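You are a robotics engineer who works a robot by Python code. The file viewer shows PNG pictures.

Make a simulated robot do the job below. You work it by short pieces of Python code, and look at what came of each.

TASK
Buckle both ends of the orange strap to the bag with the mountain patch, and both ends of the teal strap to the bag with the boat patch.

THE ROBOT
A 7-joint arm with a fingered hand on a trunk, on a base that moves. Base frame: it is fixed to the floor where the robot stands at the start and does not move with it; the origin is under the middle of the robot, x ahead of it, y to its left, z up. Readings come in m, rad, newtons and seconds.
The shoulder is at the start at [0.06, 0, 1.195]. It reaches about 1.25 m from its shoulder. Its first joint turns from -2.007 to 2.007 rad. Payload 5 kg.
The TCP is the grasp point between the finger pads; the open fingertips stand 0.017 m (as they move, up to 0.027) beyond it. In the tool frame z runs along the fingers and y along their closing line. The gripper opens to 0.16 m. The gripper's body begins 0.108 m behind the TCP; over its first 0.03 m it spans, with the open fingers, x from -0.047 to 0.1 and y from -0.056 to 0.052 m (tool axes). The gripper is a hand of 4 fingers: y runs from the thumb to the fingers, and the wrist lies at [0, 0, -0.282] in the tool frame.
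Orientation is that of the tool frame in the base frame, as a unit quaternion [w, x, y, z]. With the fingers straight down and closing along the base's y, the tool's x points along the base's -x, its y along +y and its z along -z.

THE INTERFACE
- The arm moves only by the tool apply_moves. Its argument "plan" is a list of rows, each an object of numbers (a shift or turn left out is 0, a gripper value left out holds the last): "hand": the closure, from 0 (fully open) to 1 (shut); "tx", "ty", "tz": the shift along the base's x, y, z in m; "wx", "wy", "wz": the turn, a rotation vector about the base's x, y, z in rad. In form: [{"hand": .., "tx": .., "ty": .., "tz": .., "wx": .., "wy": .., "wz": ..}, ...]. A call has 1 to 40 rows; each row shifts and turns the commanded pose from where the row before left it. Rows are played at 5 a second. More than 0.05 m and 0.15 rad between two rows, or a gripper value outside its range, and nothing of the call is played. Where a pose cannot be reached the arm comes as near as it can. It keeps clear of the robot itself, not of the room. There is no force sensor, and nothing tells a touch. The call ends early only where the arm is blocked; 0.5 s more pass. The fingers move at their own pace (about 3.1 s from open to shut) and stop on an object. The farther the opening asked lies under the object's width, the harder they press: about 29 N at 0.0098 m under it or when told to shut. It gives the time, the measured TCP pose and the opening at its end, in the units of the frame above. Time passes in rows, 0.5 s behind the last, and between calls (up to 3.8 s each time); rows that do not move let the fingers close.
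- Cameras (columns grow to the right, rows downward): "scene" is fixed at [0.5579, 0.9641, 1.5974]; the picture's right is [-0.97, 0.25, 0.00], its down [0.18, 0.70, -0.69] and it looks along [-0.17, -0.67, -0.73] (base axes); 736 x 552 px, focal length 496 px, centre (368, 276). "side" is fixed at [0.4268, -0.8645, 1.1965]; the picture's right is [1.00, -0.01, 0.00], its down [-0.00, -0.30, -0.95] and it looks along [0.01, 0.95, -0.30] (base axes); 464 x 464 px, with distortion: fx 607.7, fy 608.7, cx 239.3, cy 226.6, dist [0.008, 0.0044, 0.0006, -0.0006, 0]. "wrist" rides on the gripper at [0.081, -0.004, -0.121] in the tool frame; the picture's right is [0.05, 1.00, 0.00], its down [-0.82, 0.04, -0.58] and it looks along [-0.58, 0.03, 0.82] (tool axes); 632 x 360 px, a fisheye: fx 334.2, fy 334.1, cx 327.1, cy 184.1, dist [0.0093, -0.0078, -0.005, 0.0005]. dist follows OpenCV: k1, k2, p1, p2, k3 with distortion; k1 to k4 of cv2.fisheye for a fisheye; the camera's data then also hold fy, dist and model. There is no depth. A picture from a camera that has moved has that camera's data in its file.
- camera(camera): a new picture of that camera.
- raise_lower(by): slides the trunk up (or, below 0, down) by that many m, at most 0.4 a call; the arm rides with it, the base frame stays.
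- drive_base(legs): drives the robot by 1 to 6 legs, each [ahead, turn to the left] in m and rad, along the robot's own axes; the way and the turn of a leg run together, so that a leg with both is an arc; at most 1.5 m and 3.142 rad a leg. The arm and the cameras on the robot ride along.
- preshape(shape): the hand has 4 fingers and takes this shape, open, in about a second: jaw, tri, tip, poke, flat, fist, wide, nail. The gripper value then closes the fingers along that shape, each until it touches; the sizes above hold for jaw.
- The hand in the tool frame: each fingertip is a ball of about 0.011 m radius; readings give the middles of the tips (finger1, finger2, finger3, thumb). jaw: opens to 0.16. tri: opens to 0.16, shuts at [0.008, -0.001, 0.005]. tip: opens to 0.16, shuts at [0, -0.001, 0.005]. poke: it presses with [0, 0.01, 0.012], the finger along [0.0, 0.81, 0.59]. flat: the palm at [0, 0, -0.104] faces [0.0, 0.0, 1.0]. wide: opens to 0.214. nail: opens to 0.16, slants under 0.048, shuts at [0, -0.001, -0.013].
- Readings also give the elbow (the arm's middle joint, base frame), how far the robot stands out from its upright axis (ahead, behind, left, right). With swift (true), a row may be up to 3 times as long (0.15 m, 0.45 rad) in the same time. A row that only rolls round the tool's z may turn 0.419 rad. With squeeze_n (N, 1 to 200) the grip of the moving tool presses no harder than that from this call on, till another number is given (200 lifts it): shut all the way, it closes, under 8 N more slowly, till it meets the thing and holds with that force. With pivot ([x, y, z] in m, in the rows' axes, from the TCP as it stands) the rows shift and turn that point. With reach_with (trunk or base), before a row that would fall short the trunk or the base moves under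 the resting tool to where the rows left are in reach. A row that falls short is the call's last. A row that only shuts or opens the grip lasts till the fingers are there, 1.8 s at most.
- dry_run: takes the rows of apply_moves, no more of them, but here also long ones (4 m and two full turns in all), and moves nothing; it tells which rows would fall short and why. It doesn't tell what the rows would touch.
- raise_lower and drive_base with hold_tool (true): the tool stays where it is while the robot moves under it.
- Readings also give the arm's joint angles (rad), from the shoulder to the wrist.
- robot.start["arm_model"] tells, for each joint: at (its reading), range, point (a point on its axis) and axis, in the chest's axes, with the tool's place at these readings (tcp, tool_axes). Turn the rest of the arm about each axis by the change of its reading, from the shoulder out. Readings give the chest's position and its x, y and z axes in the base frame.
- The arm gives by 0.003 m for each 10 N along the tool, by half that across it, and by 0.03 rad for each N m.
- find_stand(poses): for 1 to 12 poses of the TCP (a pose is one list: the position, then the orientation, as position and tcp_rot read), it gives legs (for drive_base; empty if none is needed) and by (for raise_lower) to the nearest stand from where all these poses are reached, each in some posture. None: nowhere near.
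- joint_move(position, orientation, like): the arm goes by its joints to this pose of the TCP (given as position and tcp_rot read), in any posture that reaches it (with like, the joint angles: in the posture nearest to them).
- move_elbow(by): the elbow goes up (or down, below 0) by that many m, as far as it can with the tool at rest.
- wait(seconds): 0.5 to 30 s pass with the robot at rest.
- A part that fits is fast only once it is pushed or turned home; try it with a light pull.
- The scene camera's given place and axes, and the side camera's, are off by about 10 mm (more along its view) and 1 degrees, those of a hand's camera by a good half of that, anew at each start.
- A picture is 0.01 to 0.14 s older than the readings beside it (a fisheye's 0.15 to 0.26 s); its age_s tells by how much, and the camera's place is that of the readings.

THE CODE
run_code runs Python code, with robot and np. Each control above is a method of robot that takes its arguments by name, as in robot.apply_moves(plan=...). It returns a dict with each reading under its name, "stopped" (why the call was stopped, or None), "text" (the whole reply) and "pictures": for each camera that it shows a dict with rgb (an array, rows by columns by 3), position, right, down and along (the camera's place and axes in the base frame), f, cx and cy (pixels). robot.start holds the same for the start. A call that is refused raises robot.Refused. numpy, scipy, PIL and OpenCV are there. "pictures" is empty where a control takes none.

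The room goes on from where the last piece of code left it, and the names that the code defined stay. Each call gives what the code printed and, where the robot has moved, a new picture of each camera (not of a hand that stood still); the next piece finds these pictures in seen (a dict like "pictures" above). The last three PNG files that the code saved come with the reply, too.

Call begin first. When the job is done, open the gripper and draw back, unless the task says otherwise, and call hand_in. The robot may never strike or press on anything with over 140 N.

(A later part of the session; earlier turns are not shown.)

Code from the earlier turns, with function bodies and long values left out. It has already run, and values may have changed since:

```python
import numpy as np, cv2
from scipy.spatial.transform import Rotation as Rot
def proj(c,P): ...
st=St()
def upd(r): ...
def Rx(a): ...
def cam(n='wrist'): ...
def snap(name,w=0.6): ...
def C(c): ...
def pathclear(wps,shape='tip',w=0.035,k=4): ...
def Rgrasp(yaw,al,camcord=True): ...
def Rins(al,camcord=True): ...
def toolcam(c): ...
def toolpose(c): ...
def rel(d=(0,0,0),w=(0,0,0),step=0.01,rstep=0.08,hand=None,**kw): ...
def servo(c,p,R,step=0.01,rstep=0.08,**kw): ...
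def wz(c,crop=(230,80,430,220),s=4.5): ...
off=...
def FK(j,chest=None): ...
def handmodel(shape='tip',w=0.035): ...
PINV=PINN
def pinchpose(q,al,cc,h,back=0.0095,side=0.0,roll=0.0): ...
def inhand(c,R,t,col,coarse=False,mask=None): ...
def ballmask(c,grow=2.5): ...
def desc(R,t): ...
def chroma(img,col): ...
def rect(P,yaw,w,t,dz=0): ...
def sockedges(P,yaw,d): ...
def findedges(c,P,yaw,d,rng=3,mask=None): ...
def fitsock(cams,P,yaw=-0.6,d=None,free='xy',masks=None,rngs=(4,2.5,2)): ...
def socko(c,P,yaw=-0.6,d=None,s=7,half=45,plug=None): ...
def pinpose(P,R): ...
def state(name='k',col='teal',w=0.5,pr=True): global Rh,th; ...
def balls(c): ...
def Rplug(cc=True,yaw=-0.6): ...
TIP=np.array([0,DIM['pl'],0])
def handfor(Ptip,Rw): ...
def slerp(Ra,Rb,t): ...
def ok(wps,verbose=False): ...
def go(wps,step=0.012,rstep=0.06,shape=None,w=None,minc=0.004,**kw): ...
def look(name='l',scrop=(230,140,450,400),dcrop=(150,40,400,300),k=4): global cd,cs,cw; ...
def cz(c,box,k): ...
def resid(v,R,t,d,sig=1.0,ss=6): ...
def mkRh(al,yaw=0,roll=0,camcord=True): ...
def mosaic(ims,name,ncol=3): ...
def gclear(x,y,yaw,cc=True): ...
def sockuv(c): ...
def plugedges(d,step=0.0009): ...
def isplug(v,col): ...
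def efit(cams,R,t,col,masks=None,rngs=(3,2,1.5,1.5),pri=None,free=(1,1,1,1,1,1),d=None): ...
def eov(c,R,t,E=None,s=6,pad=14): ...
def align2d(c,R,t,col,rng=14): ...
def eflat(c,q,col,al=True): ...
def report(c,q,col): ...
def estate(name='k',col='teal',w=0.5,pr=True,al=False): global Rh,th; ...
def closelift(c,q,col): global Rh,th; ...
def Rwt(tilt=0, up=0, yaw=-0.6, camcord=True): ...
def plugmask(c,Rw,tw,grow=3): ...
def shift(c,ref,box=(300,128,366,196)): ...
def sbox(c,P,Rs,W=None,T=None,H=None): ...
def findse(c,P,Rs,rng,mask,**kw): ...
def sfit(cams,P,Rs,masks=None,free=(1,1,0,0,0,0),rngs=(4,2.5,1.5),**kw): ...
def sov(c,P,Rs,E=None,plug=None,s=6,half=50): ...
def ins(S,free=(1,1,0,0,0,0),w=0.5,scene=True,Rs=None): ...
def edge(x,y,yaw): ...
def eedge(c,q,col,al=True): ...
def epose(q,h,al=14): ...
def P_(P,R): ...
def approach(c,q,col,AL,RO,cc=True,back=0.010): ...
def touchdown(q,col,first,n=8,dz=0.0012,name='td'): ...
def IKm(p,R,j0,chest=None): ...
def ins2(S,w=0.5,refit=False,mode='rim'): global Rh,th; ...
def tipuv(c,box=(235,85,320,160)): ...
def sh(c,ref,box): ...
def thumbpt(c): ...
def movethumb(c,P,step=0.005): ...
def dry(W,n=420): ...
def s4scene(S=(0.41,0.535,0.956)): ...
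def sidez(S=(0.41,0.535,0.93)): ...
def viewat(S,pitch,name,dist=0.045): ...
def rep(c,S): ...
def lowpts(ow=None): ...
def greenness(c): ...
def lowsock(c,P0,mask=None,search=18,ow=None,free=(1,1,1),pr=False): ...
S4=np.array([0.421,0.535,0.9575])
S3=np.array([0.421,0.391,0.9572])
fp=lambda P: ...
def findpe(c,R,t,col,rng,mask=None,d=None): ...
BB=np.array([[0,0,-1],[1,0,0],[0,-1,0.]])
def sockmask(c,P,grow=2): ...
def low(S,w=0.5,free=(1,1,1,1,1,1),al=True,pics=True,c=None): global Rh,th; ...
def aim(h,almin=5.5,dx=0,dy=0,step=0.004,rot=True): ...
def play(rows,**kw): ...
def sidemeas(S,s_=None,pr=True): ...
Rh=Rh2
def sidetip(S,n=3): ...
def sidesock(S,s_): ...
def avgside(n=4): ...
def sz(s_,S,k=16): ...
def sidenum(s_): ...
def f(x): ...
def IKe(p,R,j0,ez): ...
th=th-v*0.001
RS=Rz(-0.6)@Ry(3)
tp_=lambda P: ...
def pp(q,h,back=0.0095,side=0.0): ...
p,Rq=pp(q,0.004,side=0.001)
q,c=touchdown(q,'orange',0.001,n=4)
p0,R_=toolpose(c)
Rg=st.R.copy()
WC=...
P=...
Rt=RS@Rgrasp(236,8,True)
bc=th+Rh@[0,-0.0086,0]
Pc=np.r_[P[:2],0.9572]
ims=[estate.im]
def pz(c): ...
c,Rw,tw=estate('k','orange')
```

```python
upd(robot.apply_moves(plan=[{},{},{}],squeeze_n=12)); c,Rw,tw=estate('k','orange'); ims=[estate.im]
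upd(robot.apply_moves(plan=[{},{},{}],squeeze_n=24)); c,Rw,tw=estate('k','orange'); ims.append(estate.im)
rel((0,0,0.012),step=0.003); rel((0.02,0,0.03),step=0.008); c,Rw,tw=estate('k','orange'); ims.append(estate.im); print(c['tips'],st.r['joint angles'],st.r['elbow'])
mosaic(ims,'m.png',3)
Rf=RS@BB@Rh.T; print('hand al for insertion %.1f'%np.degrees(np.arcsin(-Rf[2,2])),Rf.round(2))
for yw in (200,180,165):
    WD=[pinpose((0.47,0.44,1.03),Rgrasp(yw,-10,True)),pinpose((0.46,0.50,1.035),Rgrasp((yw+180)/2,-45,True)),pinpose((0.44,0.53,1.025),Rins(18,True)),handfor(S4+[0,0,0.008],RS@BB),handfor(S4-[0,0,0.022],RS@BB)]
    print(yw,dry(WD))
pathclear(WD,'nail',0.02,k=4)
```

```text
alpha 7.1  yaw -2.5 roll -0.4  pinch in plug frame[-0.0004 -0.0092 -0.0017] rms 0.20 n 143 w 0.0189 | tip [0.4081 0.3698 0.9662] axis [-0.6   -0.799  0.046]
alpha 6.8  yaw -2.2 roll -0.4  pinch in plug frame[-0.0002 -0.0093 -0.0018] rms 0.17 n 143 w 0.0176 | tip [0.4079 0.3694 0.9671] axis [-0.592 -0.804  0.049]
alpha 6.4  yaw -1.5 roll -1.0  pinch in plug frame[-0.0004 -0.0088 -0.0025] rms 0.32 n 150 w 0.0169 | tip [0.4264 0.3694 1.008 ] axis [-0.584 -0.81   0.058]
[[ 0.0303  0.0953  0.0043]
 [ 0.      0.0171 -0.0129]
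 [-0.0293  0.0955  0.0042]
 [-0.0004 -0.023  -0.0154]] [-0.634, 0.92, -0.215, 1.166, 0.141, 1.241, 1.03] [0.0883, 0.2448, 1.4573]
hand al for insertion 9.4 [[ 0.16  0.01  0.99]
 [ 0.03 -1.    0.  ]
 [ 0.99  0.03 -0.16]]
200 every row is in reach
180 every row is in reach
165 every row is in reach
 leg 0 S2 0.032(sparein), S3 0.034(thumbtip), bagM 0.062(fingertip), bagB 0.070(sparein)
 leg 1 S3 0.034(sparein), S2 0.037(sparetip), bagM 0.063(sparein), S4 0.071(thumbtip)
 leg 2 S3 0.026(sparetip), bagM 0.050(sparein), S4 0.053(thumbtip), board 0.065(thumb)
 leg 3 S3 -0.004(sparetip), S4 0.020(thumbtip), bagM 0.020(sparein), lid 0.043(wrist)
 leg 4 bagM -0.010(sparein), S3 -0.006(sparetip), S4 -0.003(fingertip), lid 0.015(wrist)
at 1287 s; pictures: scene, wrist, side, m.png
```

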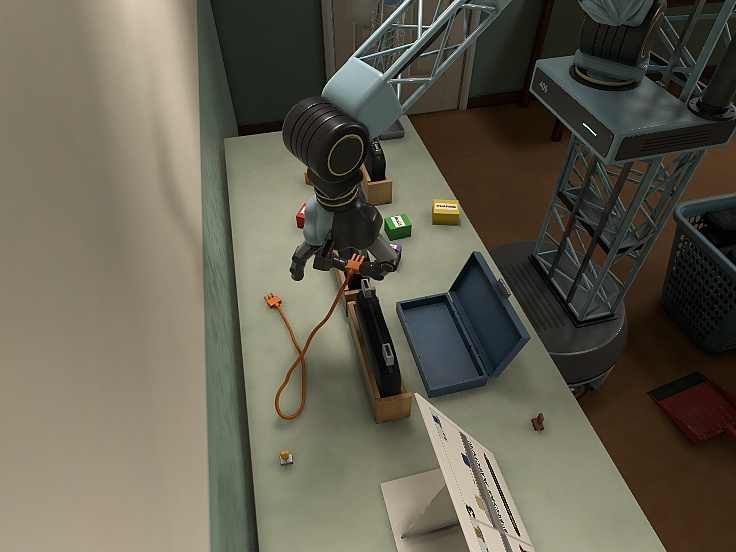

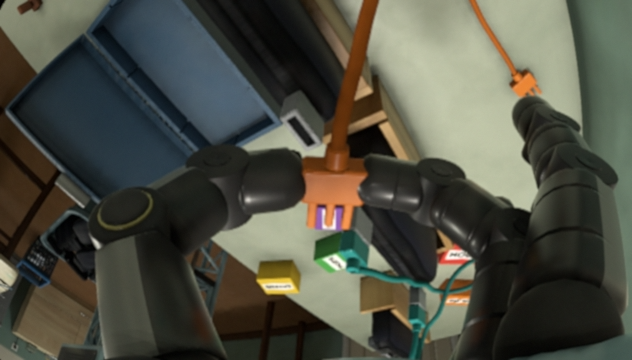

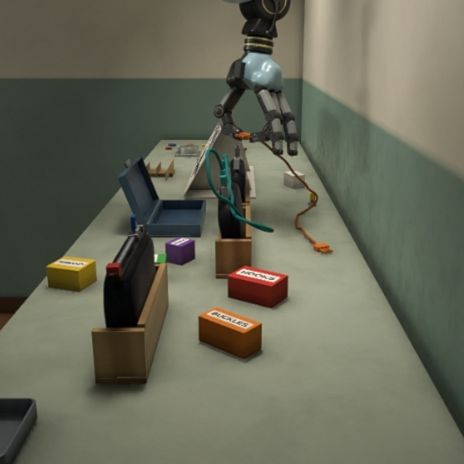

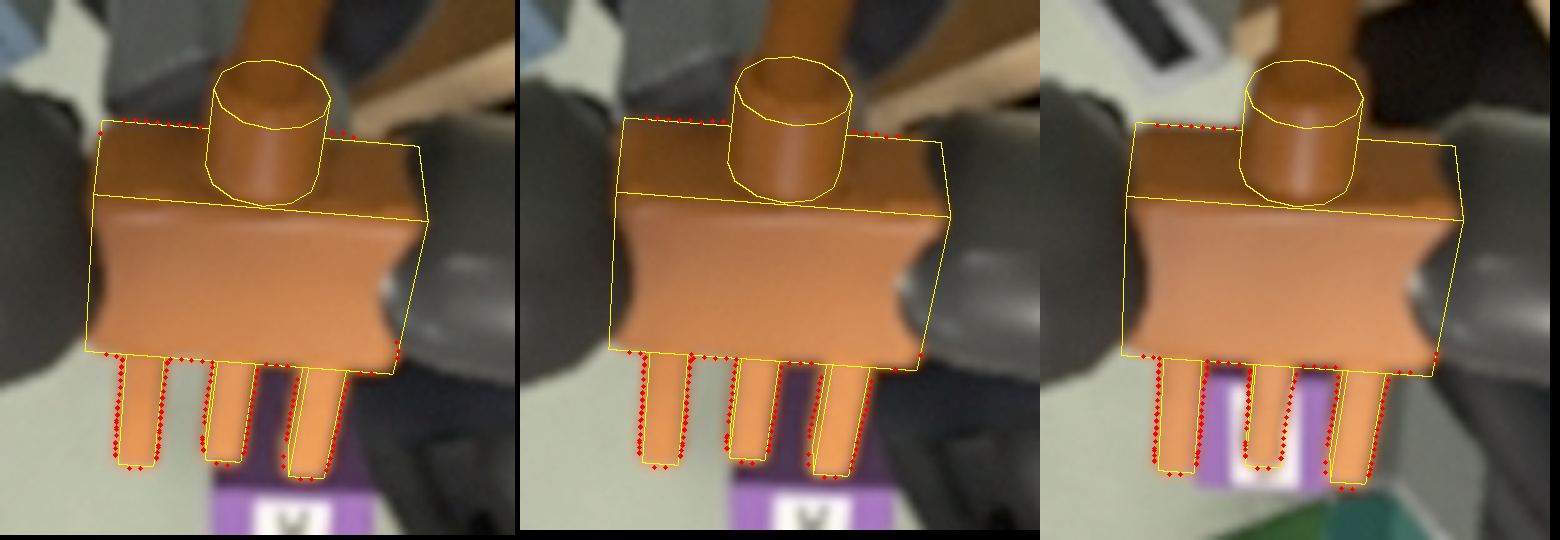

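```python
ref=c; ims=[wz(c,(270,130,400,240),6)]
for i in range(2):
    c,Rw,tw=estate('k','orange',w=2.0); print(shift(c,ref,(305,150,360,230)),c['tips'][[1,3]].ravel())
ims.append(wz(c,(270,130,400,240),6))
s_=avgside(3); u,v=proj(C(s_),tw)[0].astype(int); ims.append(wz(s_,(u-22,v-18,u+22,v+14),18))
s_=cam('scene'); u,v=proj(C(s_),tw)[0].astype(int); ims.append(wz(s_,(u-26,v-20,u+26,v+20),15))
mosaic(ims,'m.png',2)
```

```text
alpha 4.2  yaw -1.0 roll -0.6  pinch in plug frame[-0.0004 -0.0089 -0.0025] rms 0.33 n 160 w 0.0169 | tip [0.4266 0.3694 1.0091] axis [-0.573 -0.814  0.096]
[0.27 0.18 0.97] [ 0.0005  0.0178 -0.0126 -0.0004 -0.023  -0.0154]
alpha 4.1  yaw -1.1 roll -0.5  pinch in plug frame[-0.0004 -0.0088 -0.0025] rms 0.34 n 156 w 0.0169 | tip [0.4266 0.3694 1.0091] axis [-0.574 -0.813  0.096]
[0.28 0.17 0.97] [ 0.0005  0.0178 -0.0126 -0.0004 -0.023  -0.0154]
at 1295 s; pictures: scene, wrist, side, m.png
```

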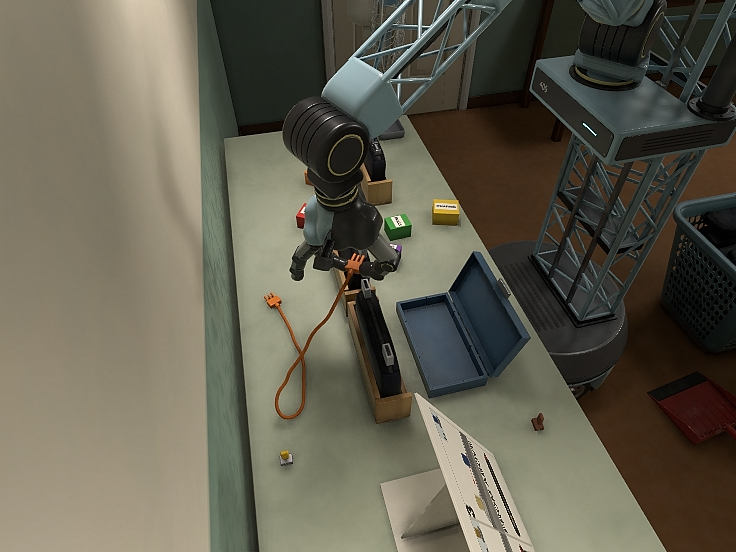

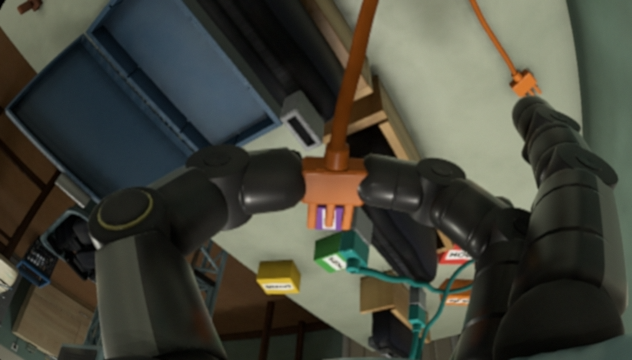

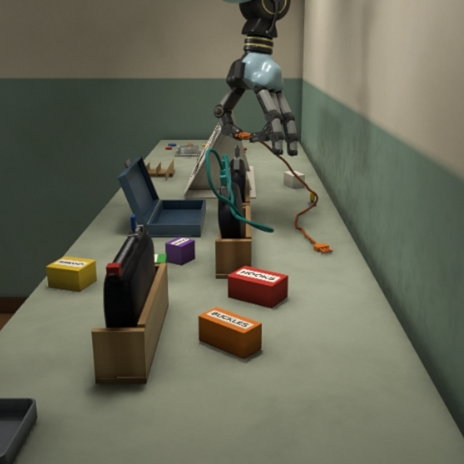

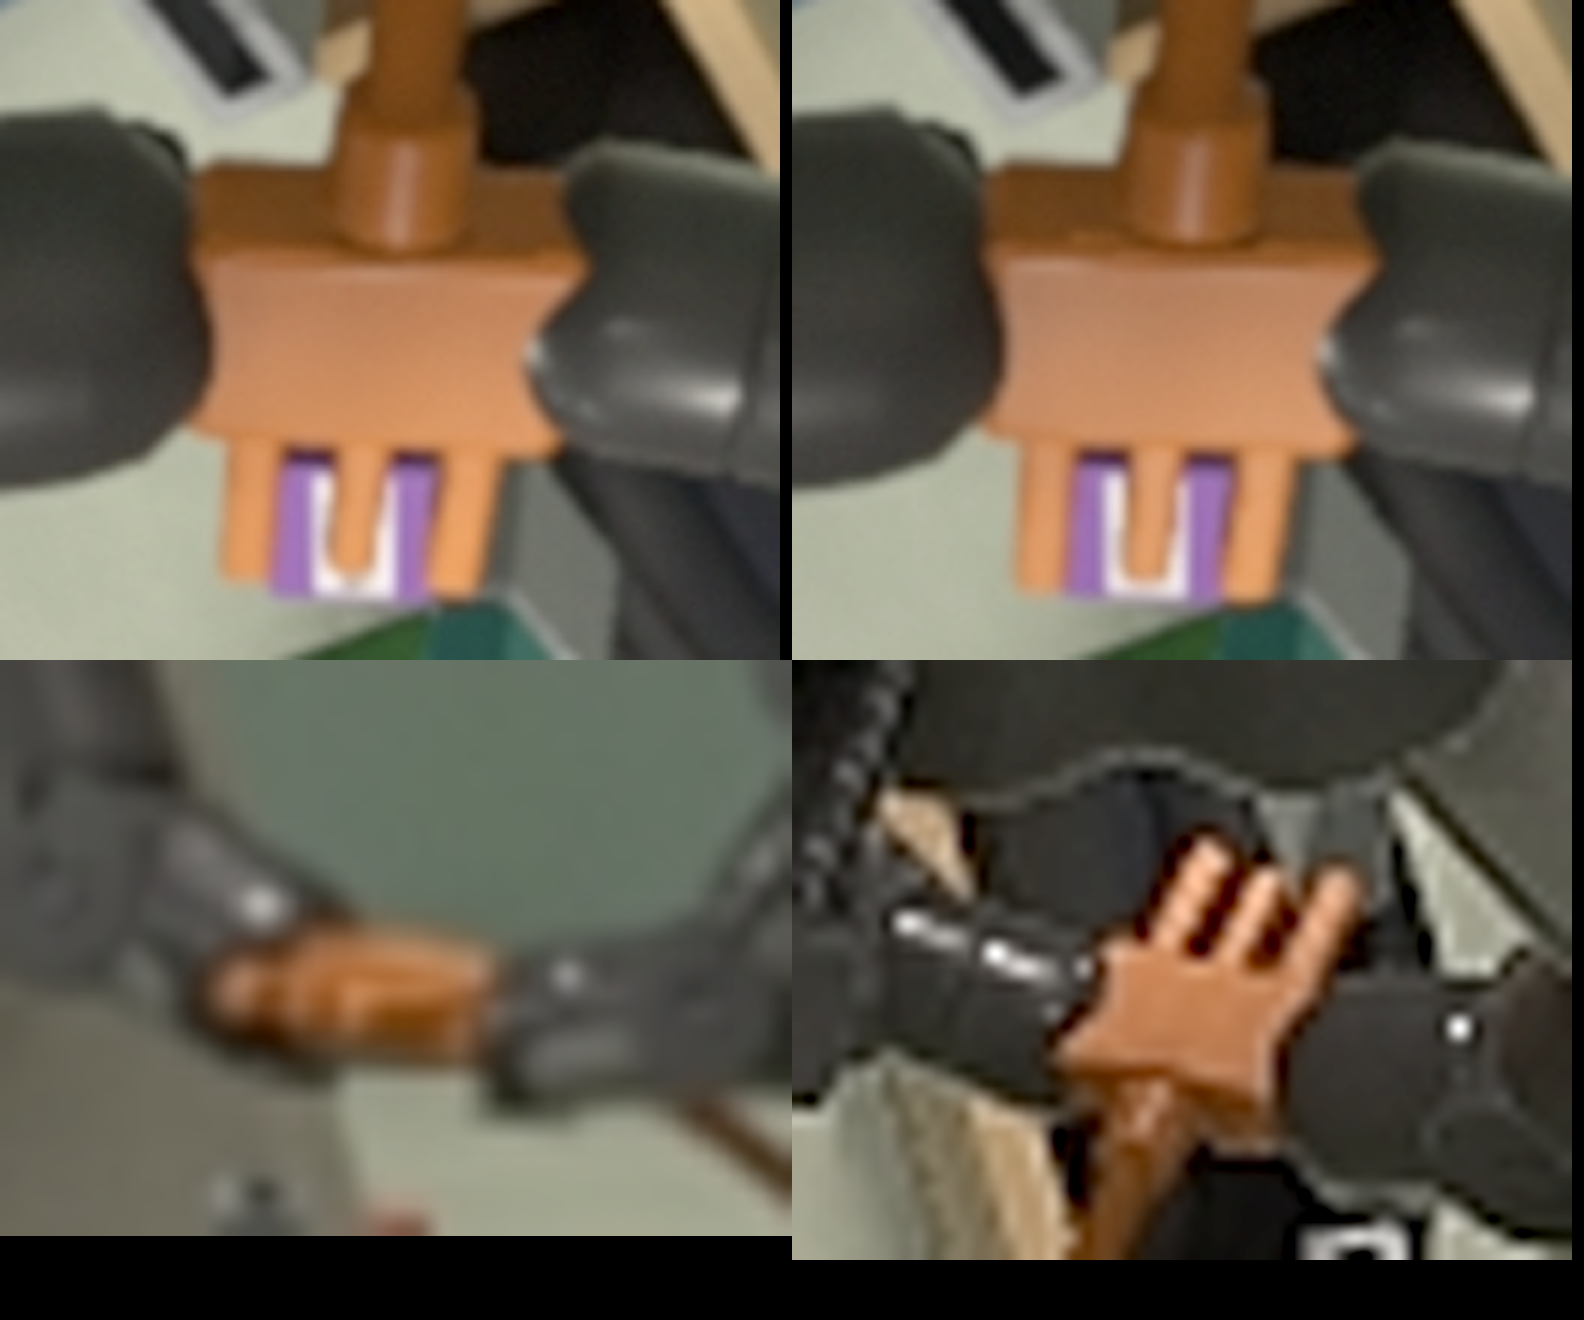

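```python
WD=[pinpose((0.47,0.44,1.02),Rgrasp(200,-10,True)),pinpose((0.46,0.50,1.025),Rgrasp(186,-45,True)),pinpose((0.435,0.533,1.015),Rins(12,True))]
print(dry(WD+[handfor(S4+[0,0,0.008],RS@BB),handfor(S4-[0,0,0.022],RS@BB)])); ims=[]
go(WD[:2],step=0.012,rstep=0.07); c,Rw,tw=estate('k','orange',al=True); ims.append(estate.im); print(st.r['joint angles'],st.r['elbow'])
if st.r['gripper_width']>0.015:
    go(WD[2:],step=0.012,rstep=0.06); c,Rw,tw=estate('k','orange',al=True); ims.append(estate.im); print(st.r['joint angles'],st.r['elbow'])
    s_=avgside(2); u,v=proj(C(s_),tw)[0].astype(int); ims.append(wz(s_,(u-20,v-18,u+16,v+26),12))
mosaic(ims,'m.png',3)
```

```text
every row is in reach
alpha -0.7  yaw -0.4 roll 0.5  pinch in plug frame[-0.0004 -0.0101 -0.0001] rms 0.28 n 164 w 0.0169 | tip [0.4424 0.4998 1.0061] axis [-0.716 -0.065 -0.695]
[-1.25, 0.897, -0.768, 1.644, 0.321, 0.154, 2.066] [-0.1009, 0.3788, 1.4713]
alpha -5.6  yaw 0.6 roll 1.4  pinch in plug frame[ 0.0001 -0.0107  0.0017] rms 0.41 n 156 w 0.0169 | tip [0.4247 0.5309 0.9861] axis [-0.3   -0.007 -0.954]
[-1.703, 1.585, -1.354, 1.717, 0.747, -0.007, 2.442] [-0.2802, 0.499, 1.1649]
at 1308 s; pictures: scene, wrist, side, m.png
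```

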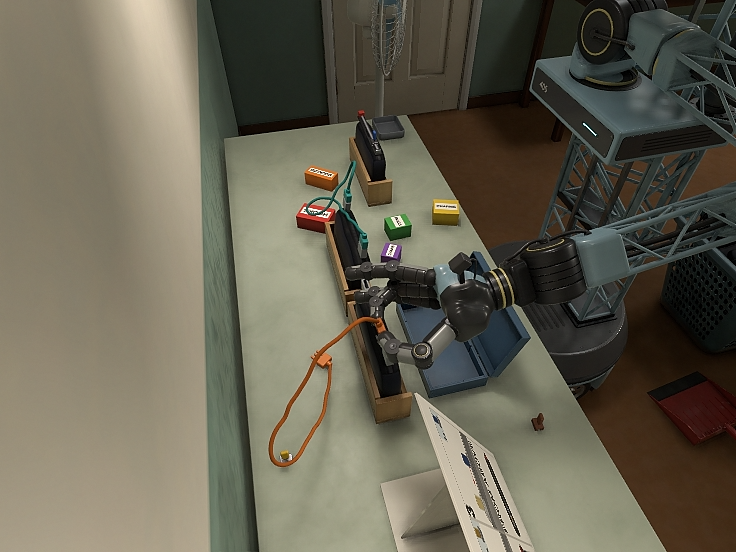

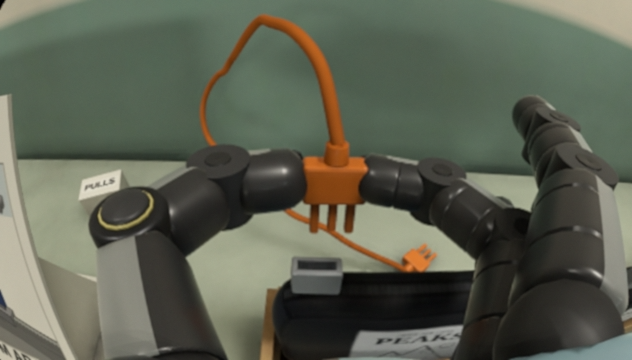

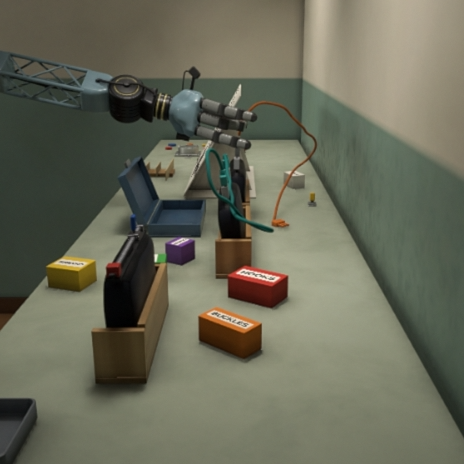

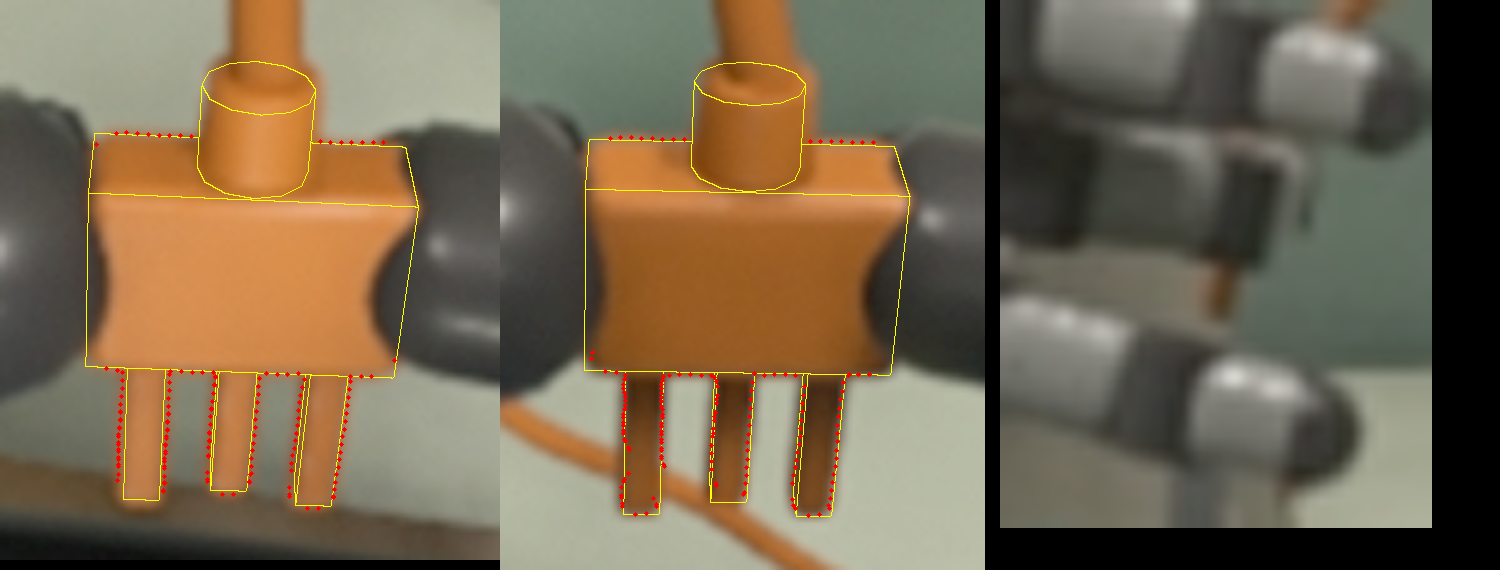

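```python
j1=np.array(st.r['joint angles'])
Rn=Rins(6,True); pt=pinpose((0.43,0.535,1.03),Rn)[0]
for ez in (1.26,1.32):
    jt,e=IKe(pt,Rn,np.r_[j1[:4],1.4,-0.4,1.8],ez); print(jt,e)
    dv=[FK(j1+(jt-j1)*t) for t in (0,0.25,0.5,0.75,1)]
    print([(x[0]-dv[0][0]).round(3).tolist() for x in dv]); print([(Rot.from_matrix(x[1]@dv[0][1].T).as_rotvec()*57.3).round(1).tolist() for x in dv])
```

```text
[-1.638  1.379 -1.118  1.721  1.456 -0.365  1.549] 0.0
[[0.0, 0.0, 0.0], [0.001, 0.011, -0.003], [0.001, 0.016, 0.002], [0.0, 0.013, 0.009], [-0.003, 0.002, 0.017]]
[[-0.0, 0.0, 0.0], [0.6, -0.4, 2.6], [0.9, -1.9, 3.7], [0.7, -4.0, 2.8], [-0.1, -5.9, 0.1]]
[-1.555  1.243 -0.949  1.721  1.376 -0.533  1.489] 0.0
[[0.0, 0.0, 0.0], [0.004, 0.011, -0.01], [0.005, 0.017, -0.007], [0.003, 0.014, 0.003], [-0.003, 0.002, 0.018]]
[[-0.0, 0.0, 0.0], [0.7, 0.3, 3.5], [1.2, -1.3, 4.8], [1.1, -3.8, 3.7], [-0.1, -5.9, 0.1]]
at 1308 s; pictures: none, as the robot has not moved
```

```python
qq=Rot.from_matrix(Rn).as_quat()[[3,0,1,2]]
r=upd(robot.joint_move(position=[float(x) for x in pt],orientation=[float(x) for x in qq],like=[float(x) for x in jt])); print(r['joint angles'],r['elbow'],r['stopped'])
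go([pinpose((0.426,0.536,1.008),Rins(5,True))],step=0.006); c,Rw,tw=estate('k','orange',al=True); ins.ref=c; COL='orange'
S4=np.array([0.421,0.537,0.9585])
c,Rw,tw,P=ins2(S4); print(st.r['joint angles'],st.r['elbow'])
s_=avgside(2); u,v=proj(C(s_),tw)[0].astype(int)
mosaic([estate.im,ins.im,ins.scn,wz(s_,(u-20,v-18,u+16,v+26),12),wz(s_,(90,90,260,200),4)],'m.png',3)
```

```text
[-1.557, 1.248, -0.955, 1.723, 1.367, -0.525, 1.506] [-0.2159, 0.4815, 1.3201] None
alpha -10.0  yaw 1.2 roll 1.2  pinch in plug frame[-0.0003 -0.0102  0.0013] rms 0.34 n 186 w 0.0169 | tip [0.4192 0.5354 0.9769] axis [-0.257 -0.02  -0.966]
rim [0.4194 0.5376 0.9585] 22 sil [0.4188 0.5376 0.9585] 0.27 108 | tip-sock [-0.3 -2.2 18.4] | ray [16.4 -3.6] yaw 0.6 axis [-0.258 -0.02  -0.966] slip [-0.32  0.04  1.  ] w 0.0169
[-1.553, 1.292, -0.932, 1.702, 1.41, -0.567, 1.492] [-0.2169, 0.4842, 1.2985]
at 1320 s; pictures: scene, wrist, side, m.png
```

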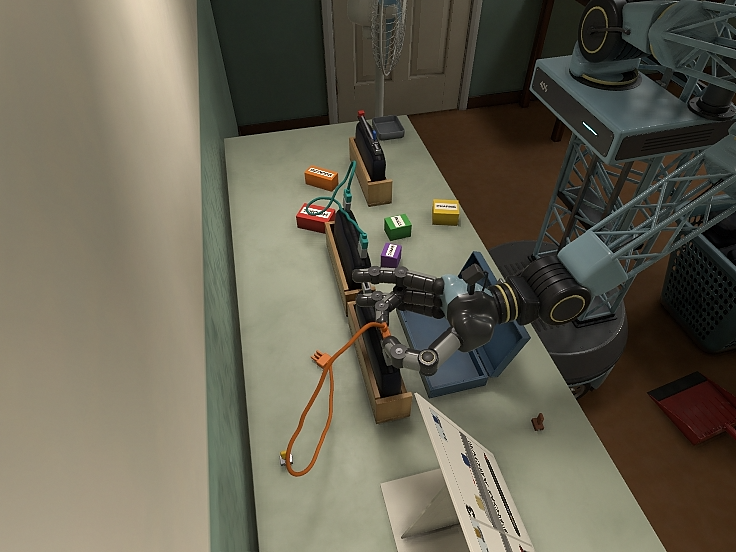

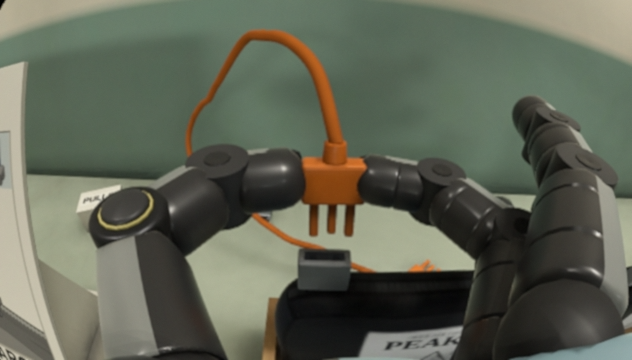

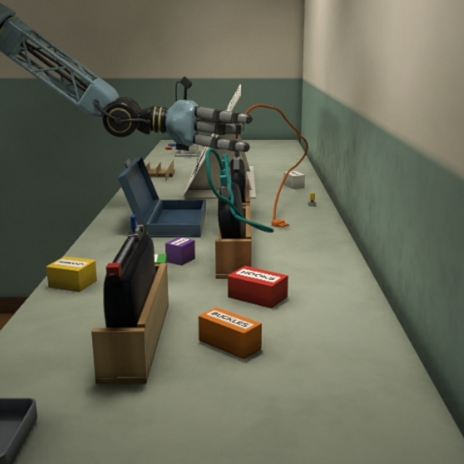

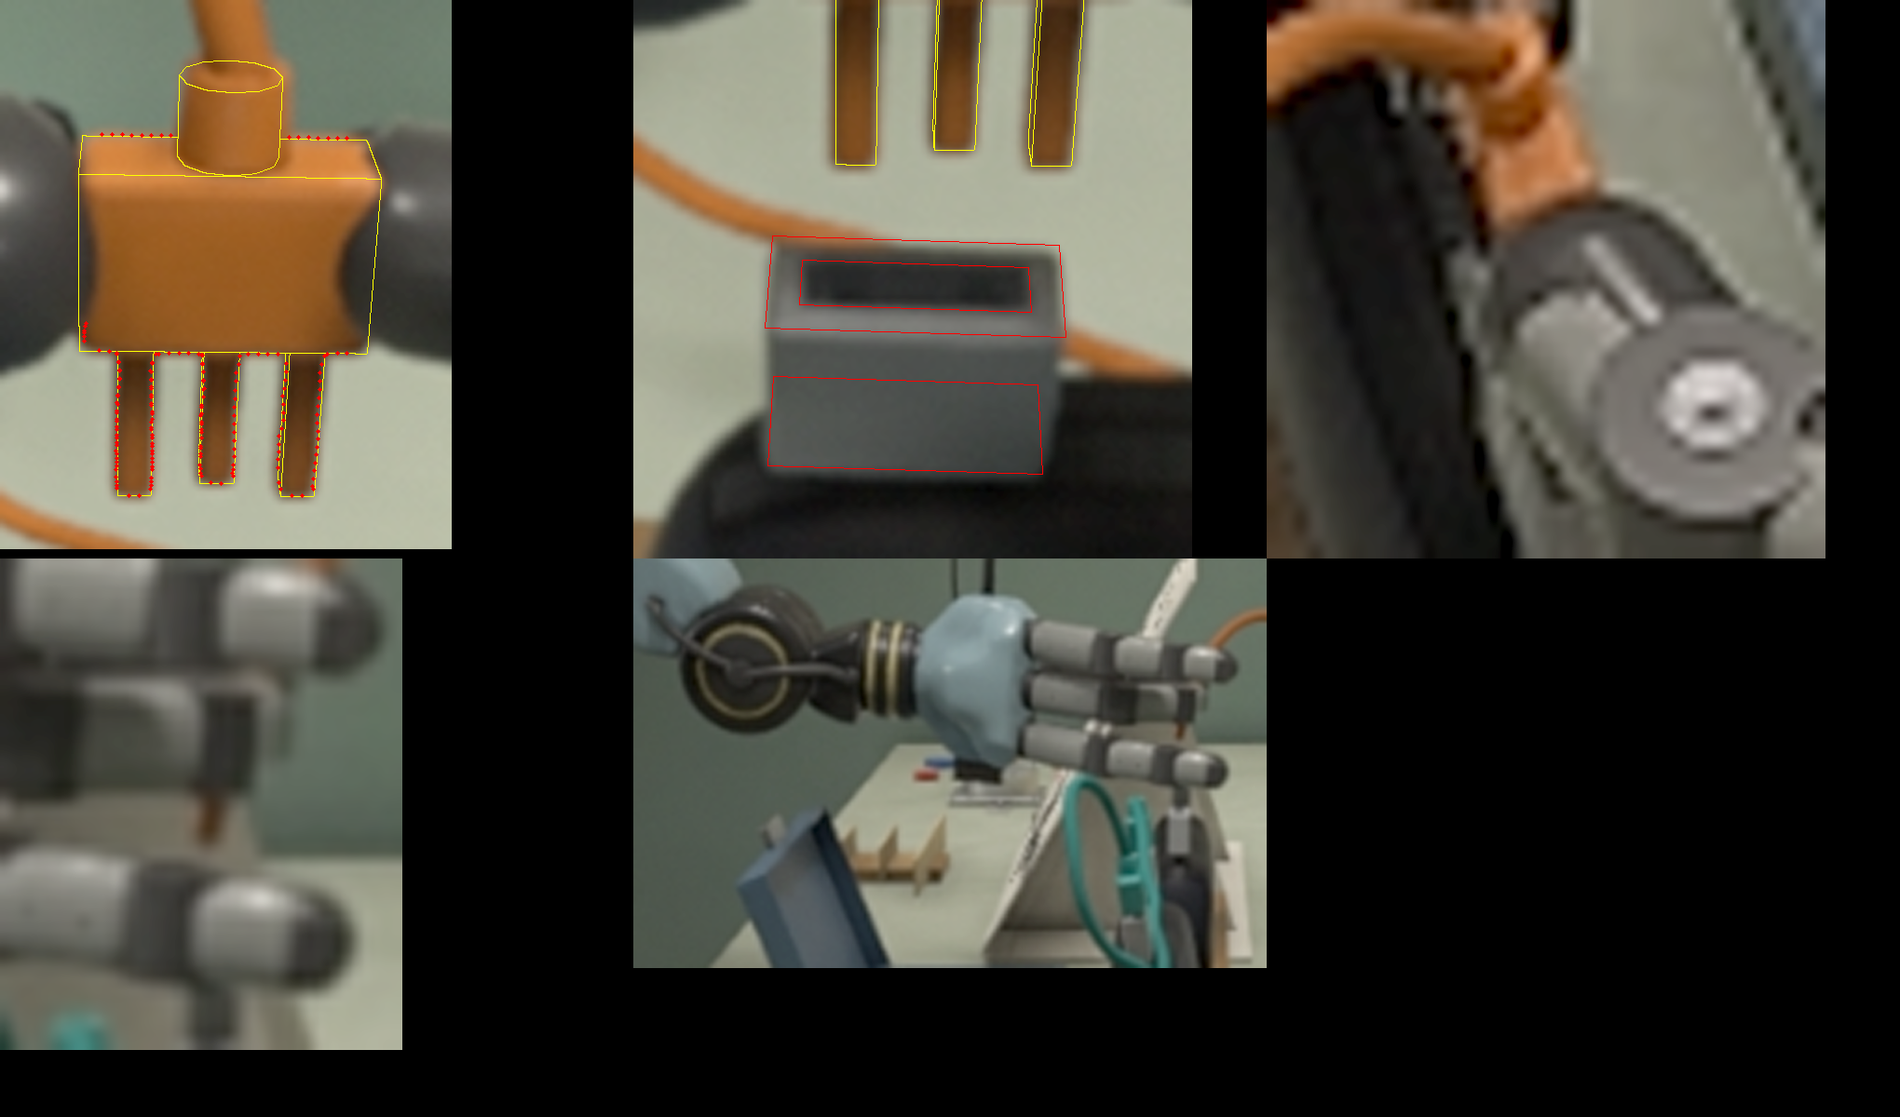

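```python
tipT=th+Rh@TIP; Rh2=Rh@Rx(4.5)
if Rh2[2,1]<Rh[2,1]: Rh2=Rh@Rx(-4.5)
Rh=Rh2; th=tipT-Rh@TIP; th=th+Rh@[0,-0.0008,0]; print(desc(Rh,th))
R_,t_,rms,n=efit([toolcam(c)],Rh,th,'orange',[ballmask(c,1.5)],free=(1,1,0,0,0,1)); print(desc(R_,t_),rms,n); Rh,th=R_,t_
pin0=Rh.T@(PINV-th)
def hi(S,w=0.5,fit=True,wt=(300,1500,6000)):
    global Rh,th
    c=snap('i',w); p0,R_=toolpose(c)
    if fit:
        Rh,th,rms,n=efit([toolcam(c)],Rh,th,'orange',[ballmask(c,1.5)],rngs=(3,2,1.5),free=(1,1,1,1,0,1),pri=lambda R,t:(R.T@(PINV-t)-pin0)*np.array(wt)); print('  ',desc(Rh,th),'rms %.2f n %d'%(rms,n))
    Rw=R_@Rh; tw=p0+R_@th; m=plugmask(c,Rw,tw,2); S=np.array(S)+p0-c['tp']
    P1,yw,d,res1,n1=fitsock([C(c)],S,-0.6,free='xy',masks=[m],rngs=(3,2,1.5)); P2,_,res2,n2=sfit([C(c)],S,RS,[m],rngs=(2.5,1.5))
    P=(P1*n1*2+P2*n2)/(n1*2+n2); tip=tw+Rw@TIP; o=C(c)['position']; v=(tip-o)/np.linalg.norm(tip-o); hit=tip+v*(P[2]-tip[2])/v[2]
    low.d=RS.T@(tip-P); low.e=np.degrees(Rot.from_matrix(Rw@(RS@BB).T).as_rotvec()); low.P=P; low.tip=tip; low.c=c; hi.S=P-p0+c['tp']
    print('rim',(P1-p0+c['tp']).round(4),n1,'sil',(P2-p0+c['tp']).round(4),n2,'| tip-sock',(low.d*1e3).round(1),'ray',((hit-P)*1e3).round(1)[:2],'rot',low.e.round(1),'al %.1f'%np.degrees(np.arcsin(-R_[2,2])),'tcp',c['tp'],'w',st.r['gripper_width'])
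    u,vv=proj(C(c),P)[0].astype(int); hi.im=sov(C(c),P,RS,None,(Rw,tw)); hi.raw=wz(c,(u-50,vv-70,u+50,vv+40),6)
    s_=avgside(2); low.sd=s_; u,vv=proj(C(s_),P)[0].astype(int); hi.side=wz(s_,(u-16,vv-22,u+14,vv+20),15); hi.wide=wz(s_,(90,90,260,200),4)
    return c
S4=np.array([0.4195,0.5376,0.9580]); c=hi(S4); sidetip(S4)
im=low.sd['rgb'].astype(np.float32).mean(2); print(np.arange(231,243)); print(im[149:155,231:243].round().astype(int))
aim(0.005,almin=3,step=0.004); c=hi(S4); sidetip(S4)
mosaic([hi.raw,hi.im,hi.side,hi.wide],'m.png',4)
```

```text
alpha -5.5  yaw 1.1 roll 1.3  pinch in plug frame[-0.0003 -0.0095 -0.0009]
alpha -5.5  yaw 1.0 roll 1.3  pinch in plug frame[-0.0004 -0.0093 -0.0009] 0.308932742226581 175
   alpha -8.2  yaw 1.5 roll 1.2  pinch in plug frame[-0.0003 -0.0095 -0.0009] rms 0.30 n 179
rim [0.4195 0.5379 0.958 ] 1 sil [0.4221 0.5384 0.958 ] 63 | tip-sock [-3.7 -1.6 23.2] ray [18.6 -3.5] rot [-1.4 10.1  1.1] al 4.9 tcp [0.4382 0.5367 1.0051] w 0.0172
side: model tip 236.40 138.22 sock 237.46 148.04 | 133:234.77(9) 134:235.01(19) 135:235.03(27) 136:234.97(30) 137:234.92(26) 138:234.86(19) 139:235.39(11)
[231 232 233 234 235 236 237 238 239 240 241 242]
[[36 34 31 29 42 53 57 58 60 63 67 68]
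 [42 39 35 30 27 40 46 49 51 50 50 49]
 [74 73 65 52 33 31 39 50 65 72 65 60]
 [86 89 88 69 44 39 38 45 74 92 85 82]
 [86 90 89 70 43 40 38 43 75 96 88 83]
 [88 89 88 66 41 37 36 41 75 99 92 83]]
   alpha -11.8  yaw 2.4 roll 1.1  pinch in plug frame[-0.     -0.0096 -0.0009] rms 0.36 n 184
rim [0.4211 0.5383 0.958 ] 12 sil [0.4211 0.5385 0.958 ] 91 | tip-sock [-1.9 -1.6  4.4] ray [ 2.6 -1.9] rot [-0.9 11.7  0.1] al 2.9 tcp [0.439  0.5365 0.9865] w 0.017
side: model tip 236.77 145.71 sock 237.47 147.50 | 140:238.40(3) 141:237.53(6) 142:235.88(14) 143:235.60(23) 144:235.63(26) 145:235.60(23) 146:237.64(16)
at 1332 s; pictures: scene, wrist, side, m.png
```

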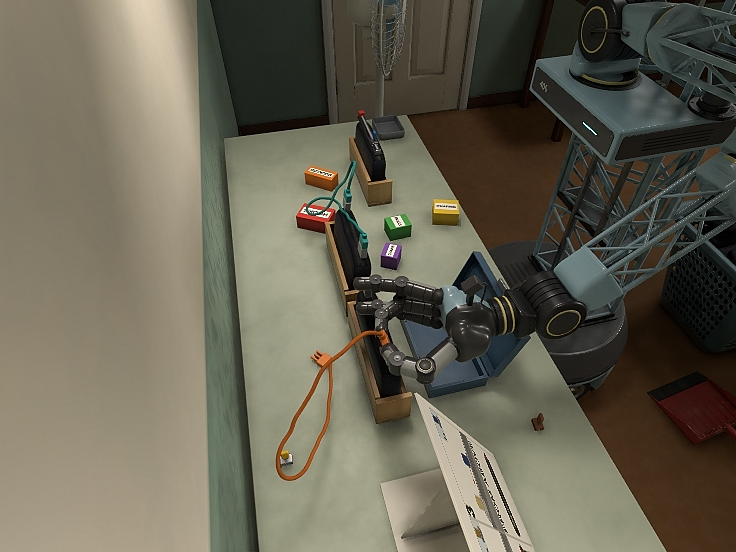

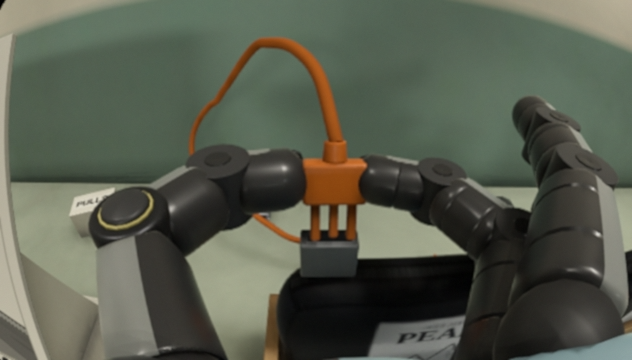

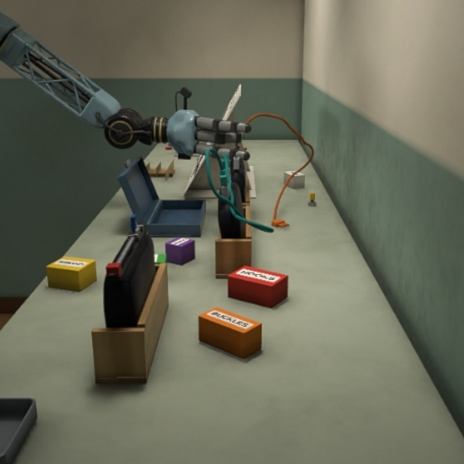

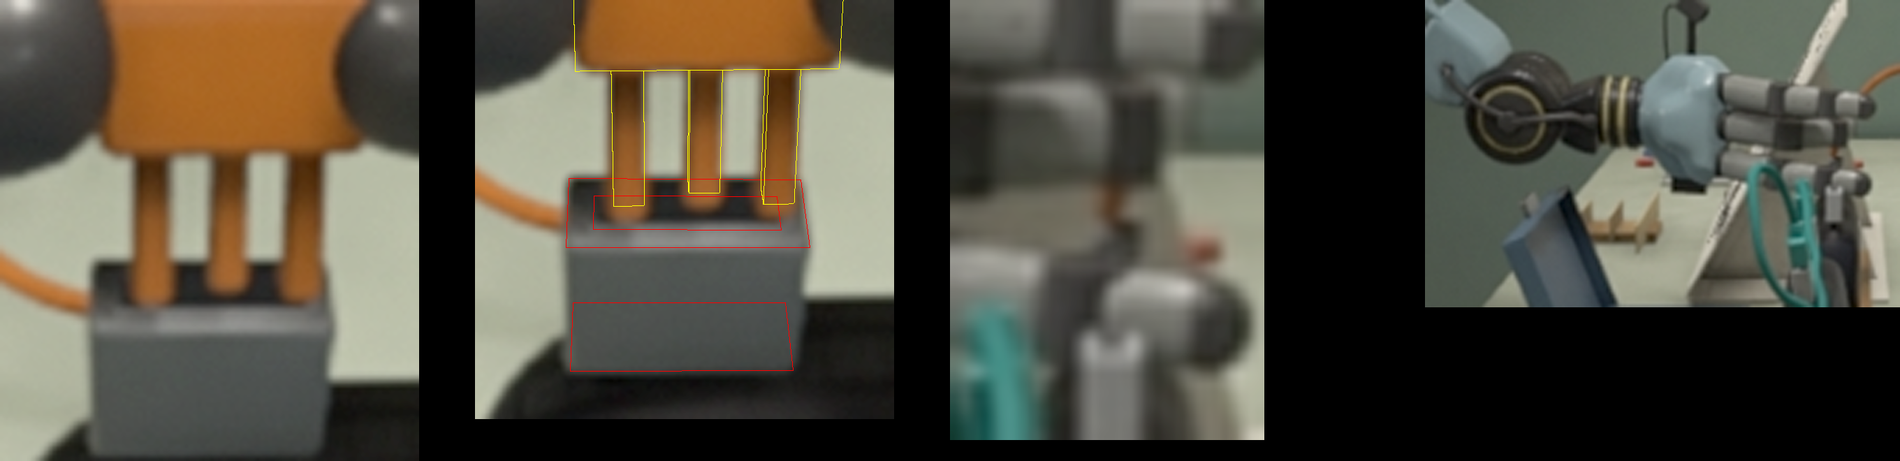

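```python
S4=np.array([0.421,0.538,0.958])
c=hi(S4); sidetip(S4)
mosaic([hi.raw,hi.im,hi.side,hi.wide],'a.png',2)
```

```text
alpha -11.8  yaw 2.4 roll 1.1  pinch in plug frame[-0.     -0.0096 -0.0009] rms 0.38 n 184
rim [0.4217 0.5373 0.958 ] 18 sil [0.4212 0.5385 0.958 ] 85 | tip-sock [-2.  -1.3  4.4] ray [ 2.5 -1.7] rot [-0.9 11.7  0.1] al 2.9 tcp [0.4391 0.5365 0.9865] w 0.017
side: model tip 236.78 145.71 sock 237.52 147.52 | 140:239.40(3) 141:237.62(6) 142:235.48(16) 143:235.53(25) 144:235.55(29) 145:235.54(23) 146:237.59(16)
at 1332 s; pictures: scene, wrist, side, a.png
```

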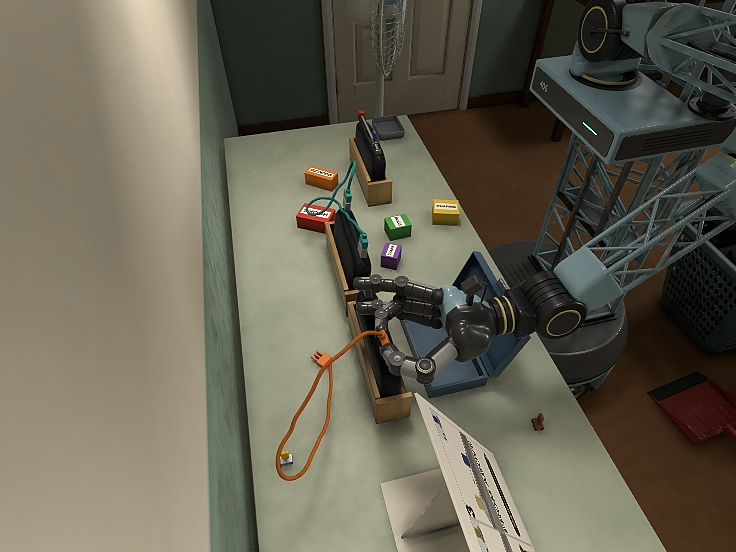

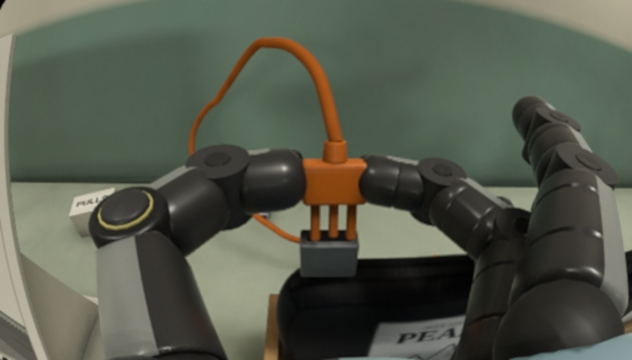

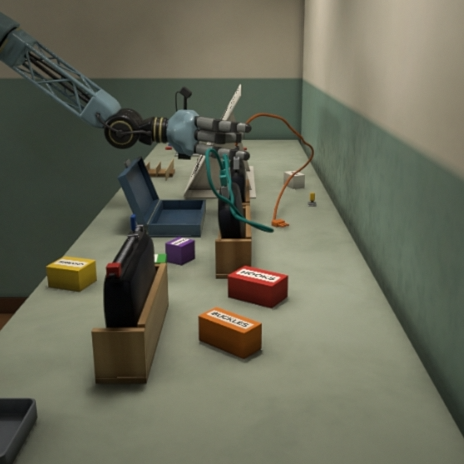

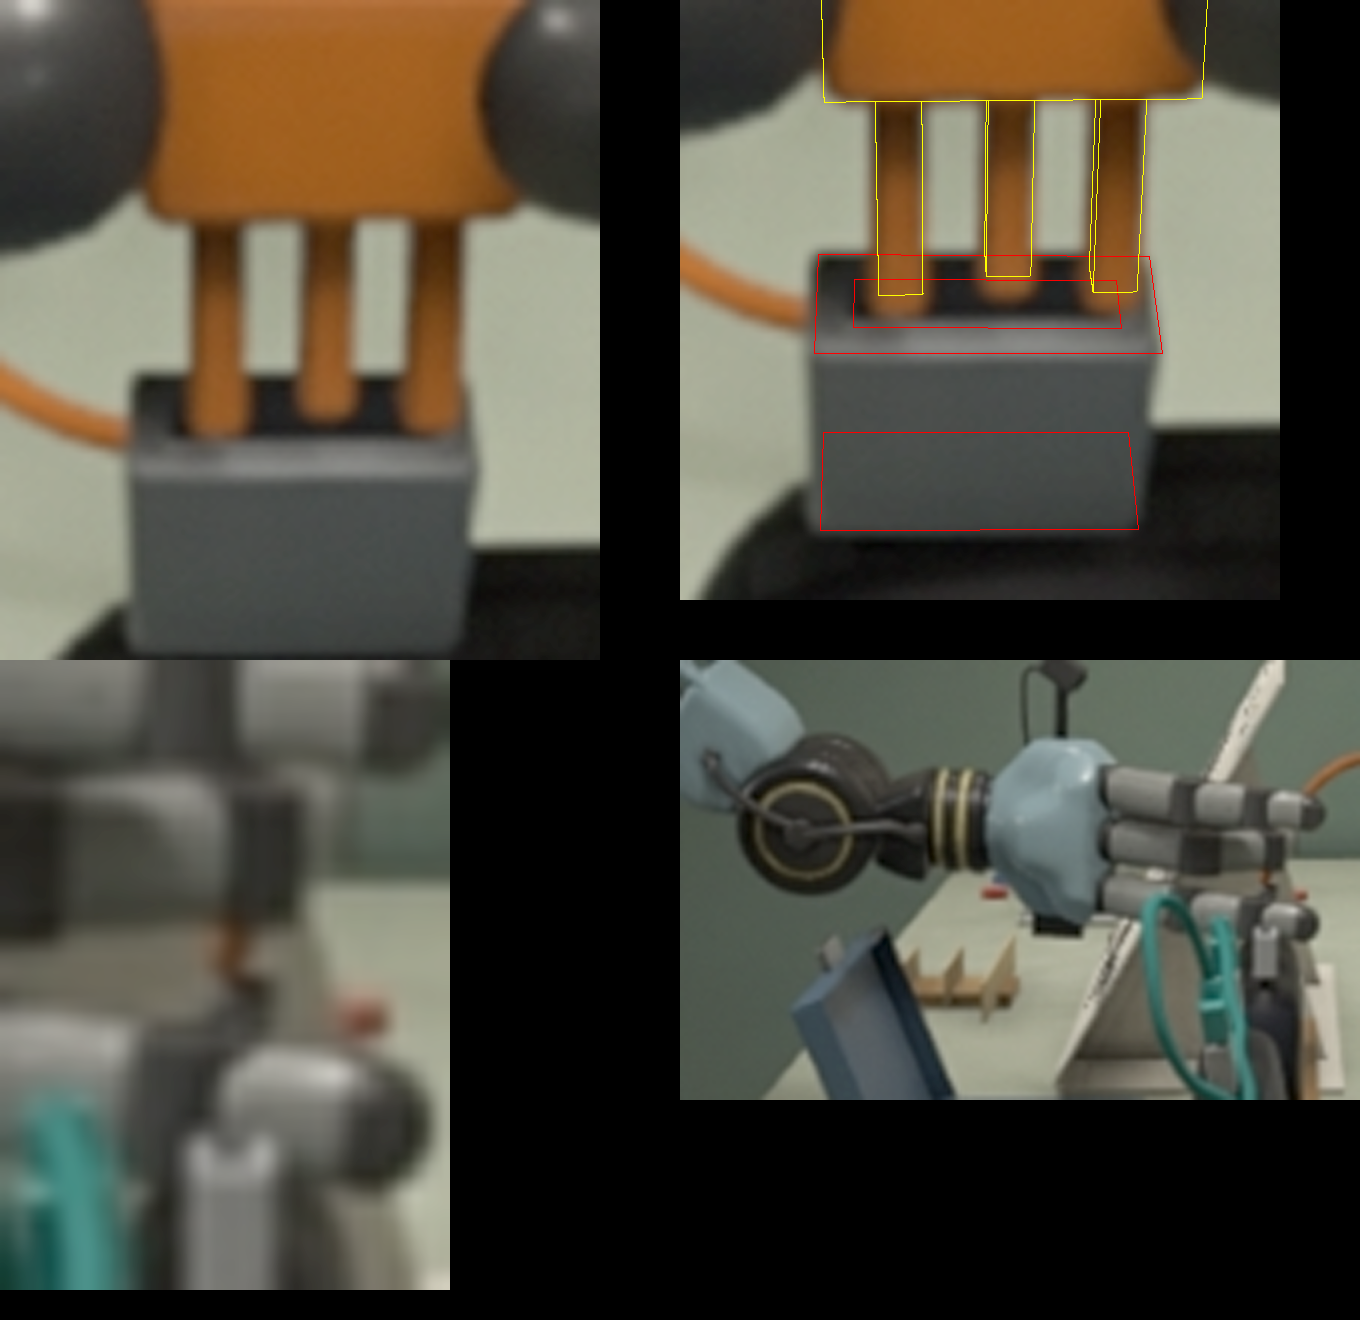

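```python
rel((0.0027,0.0015,-0.0015),step=0.003)
c=hi(S4); sidetip(S4)
mosaic([hi.raw,hi.im,hi.side,hi.wide],'a.png',2)
```

```text
alpha -12.7  yaw 2.6 roll 1.1  pinch in plug frame[-0.     -0.0096 -0.0009] rms 0.38 n 185
rim [0.4228 0.5375 0.958 ] 20 sil [0.4223 0.5382 0.958 ] 88 | tip-sock [0.  0.3 3.6] ray [ 3.6 -0.1] rot [-1.1 12.6 -0. ] al 2.9 tcp [0.4426 0.5379 0.9855] w 0.017
side: model tip 238.00 145.73 sock 237.91 147.26 | 140:237.44(2) 141:238.92(3) 142:237.82(9) 143:237.06(19) 144:237.00(27) 145:237.05(27) 146:239.46(20)
at 1334 s; pictures: scene, wrist, side, a.png
```

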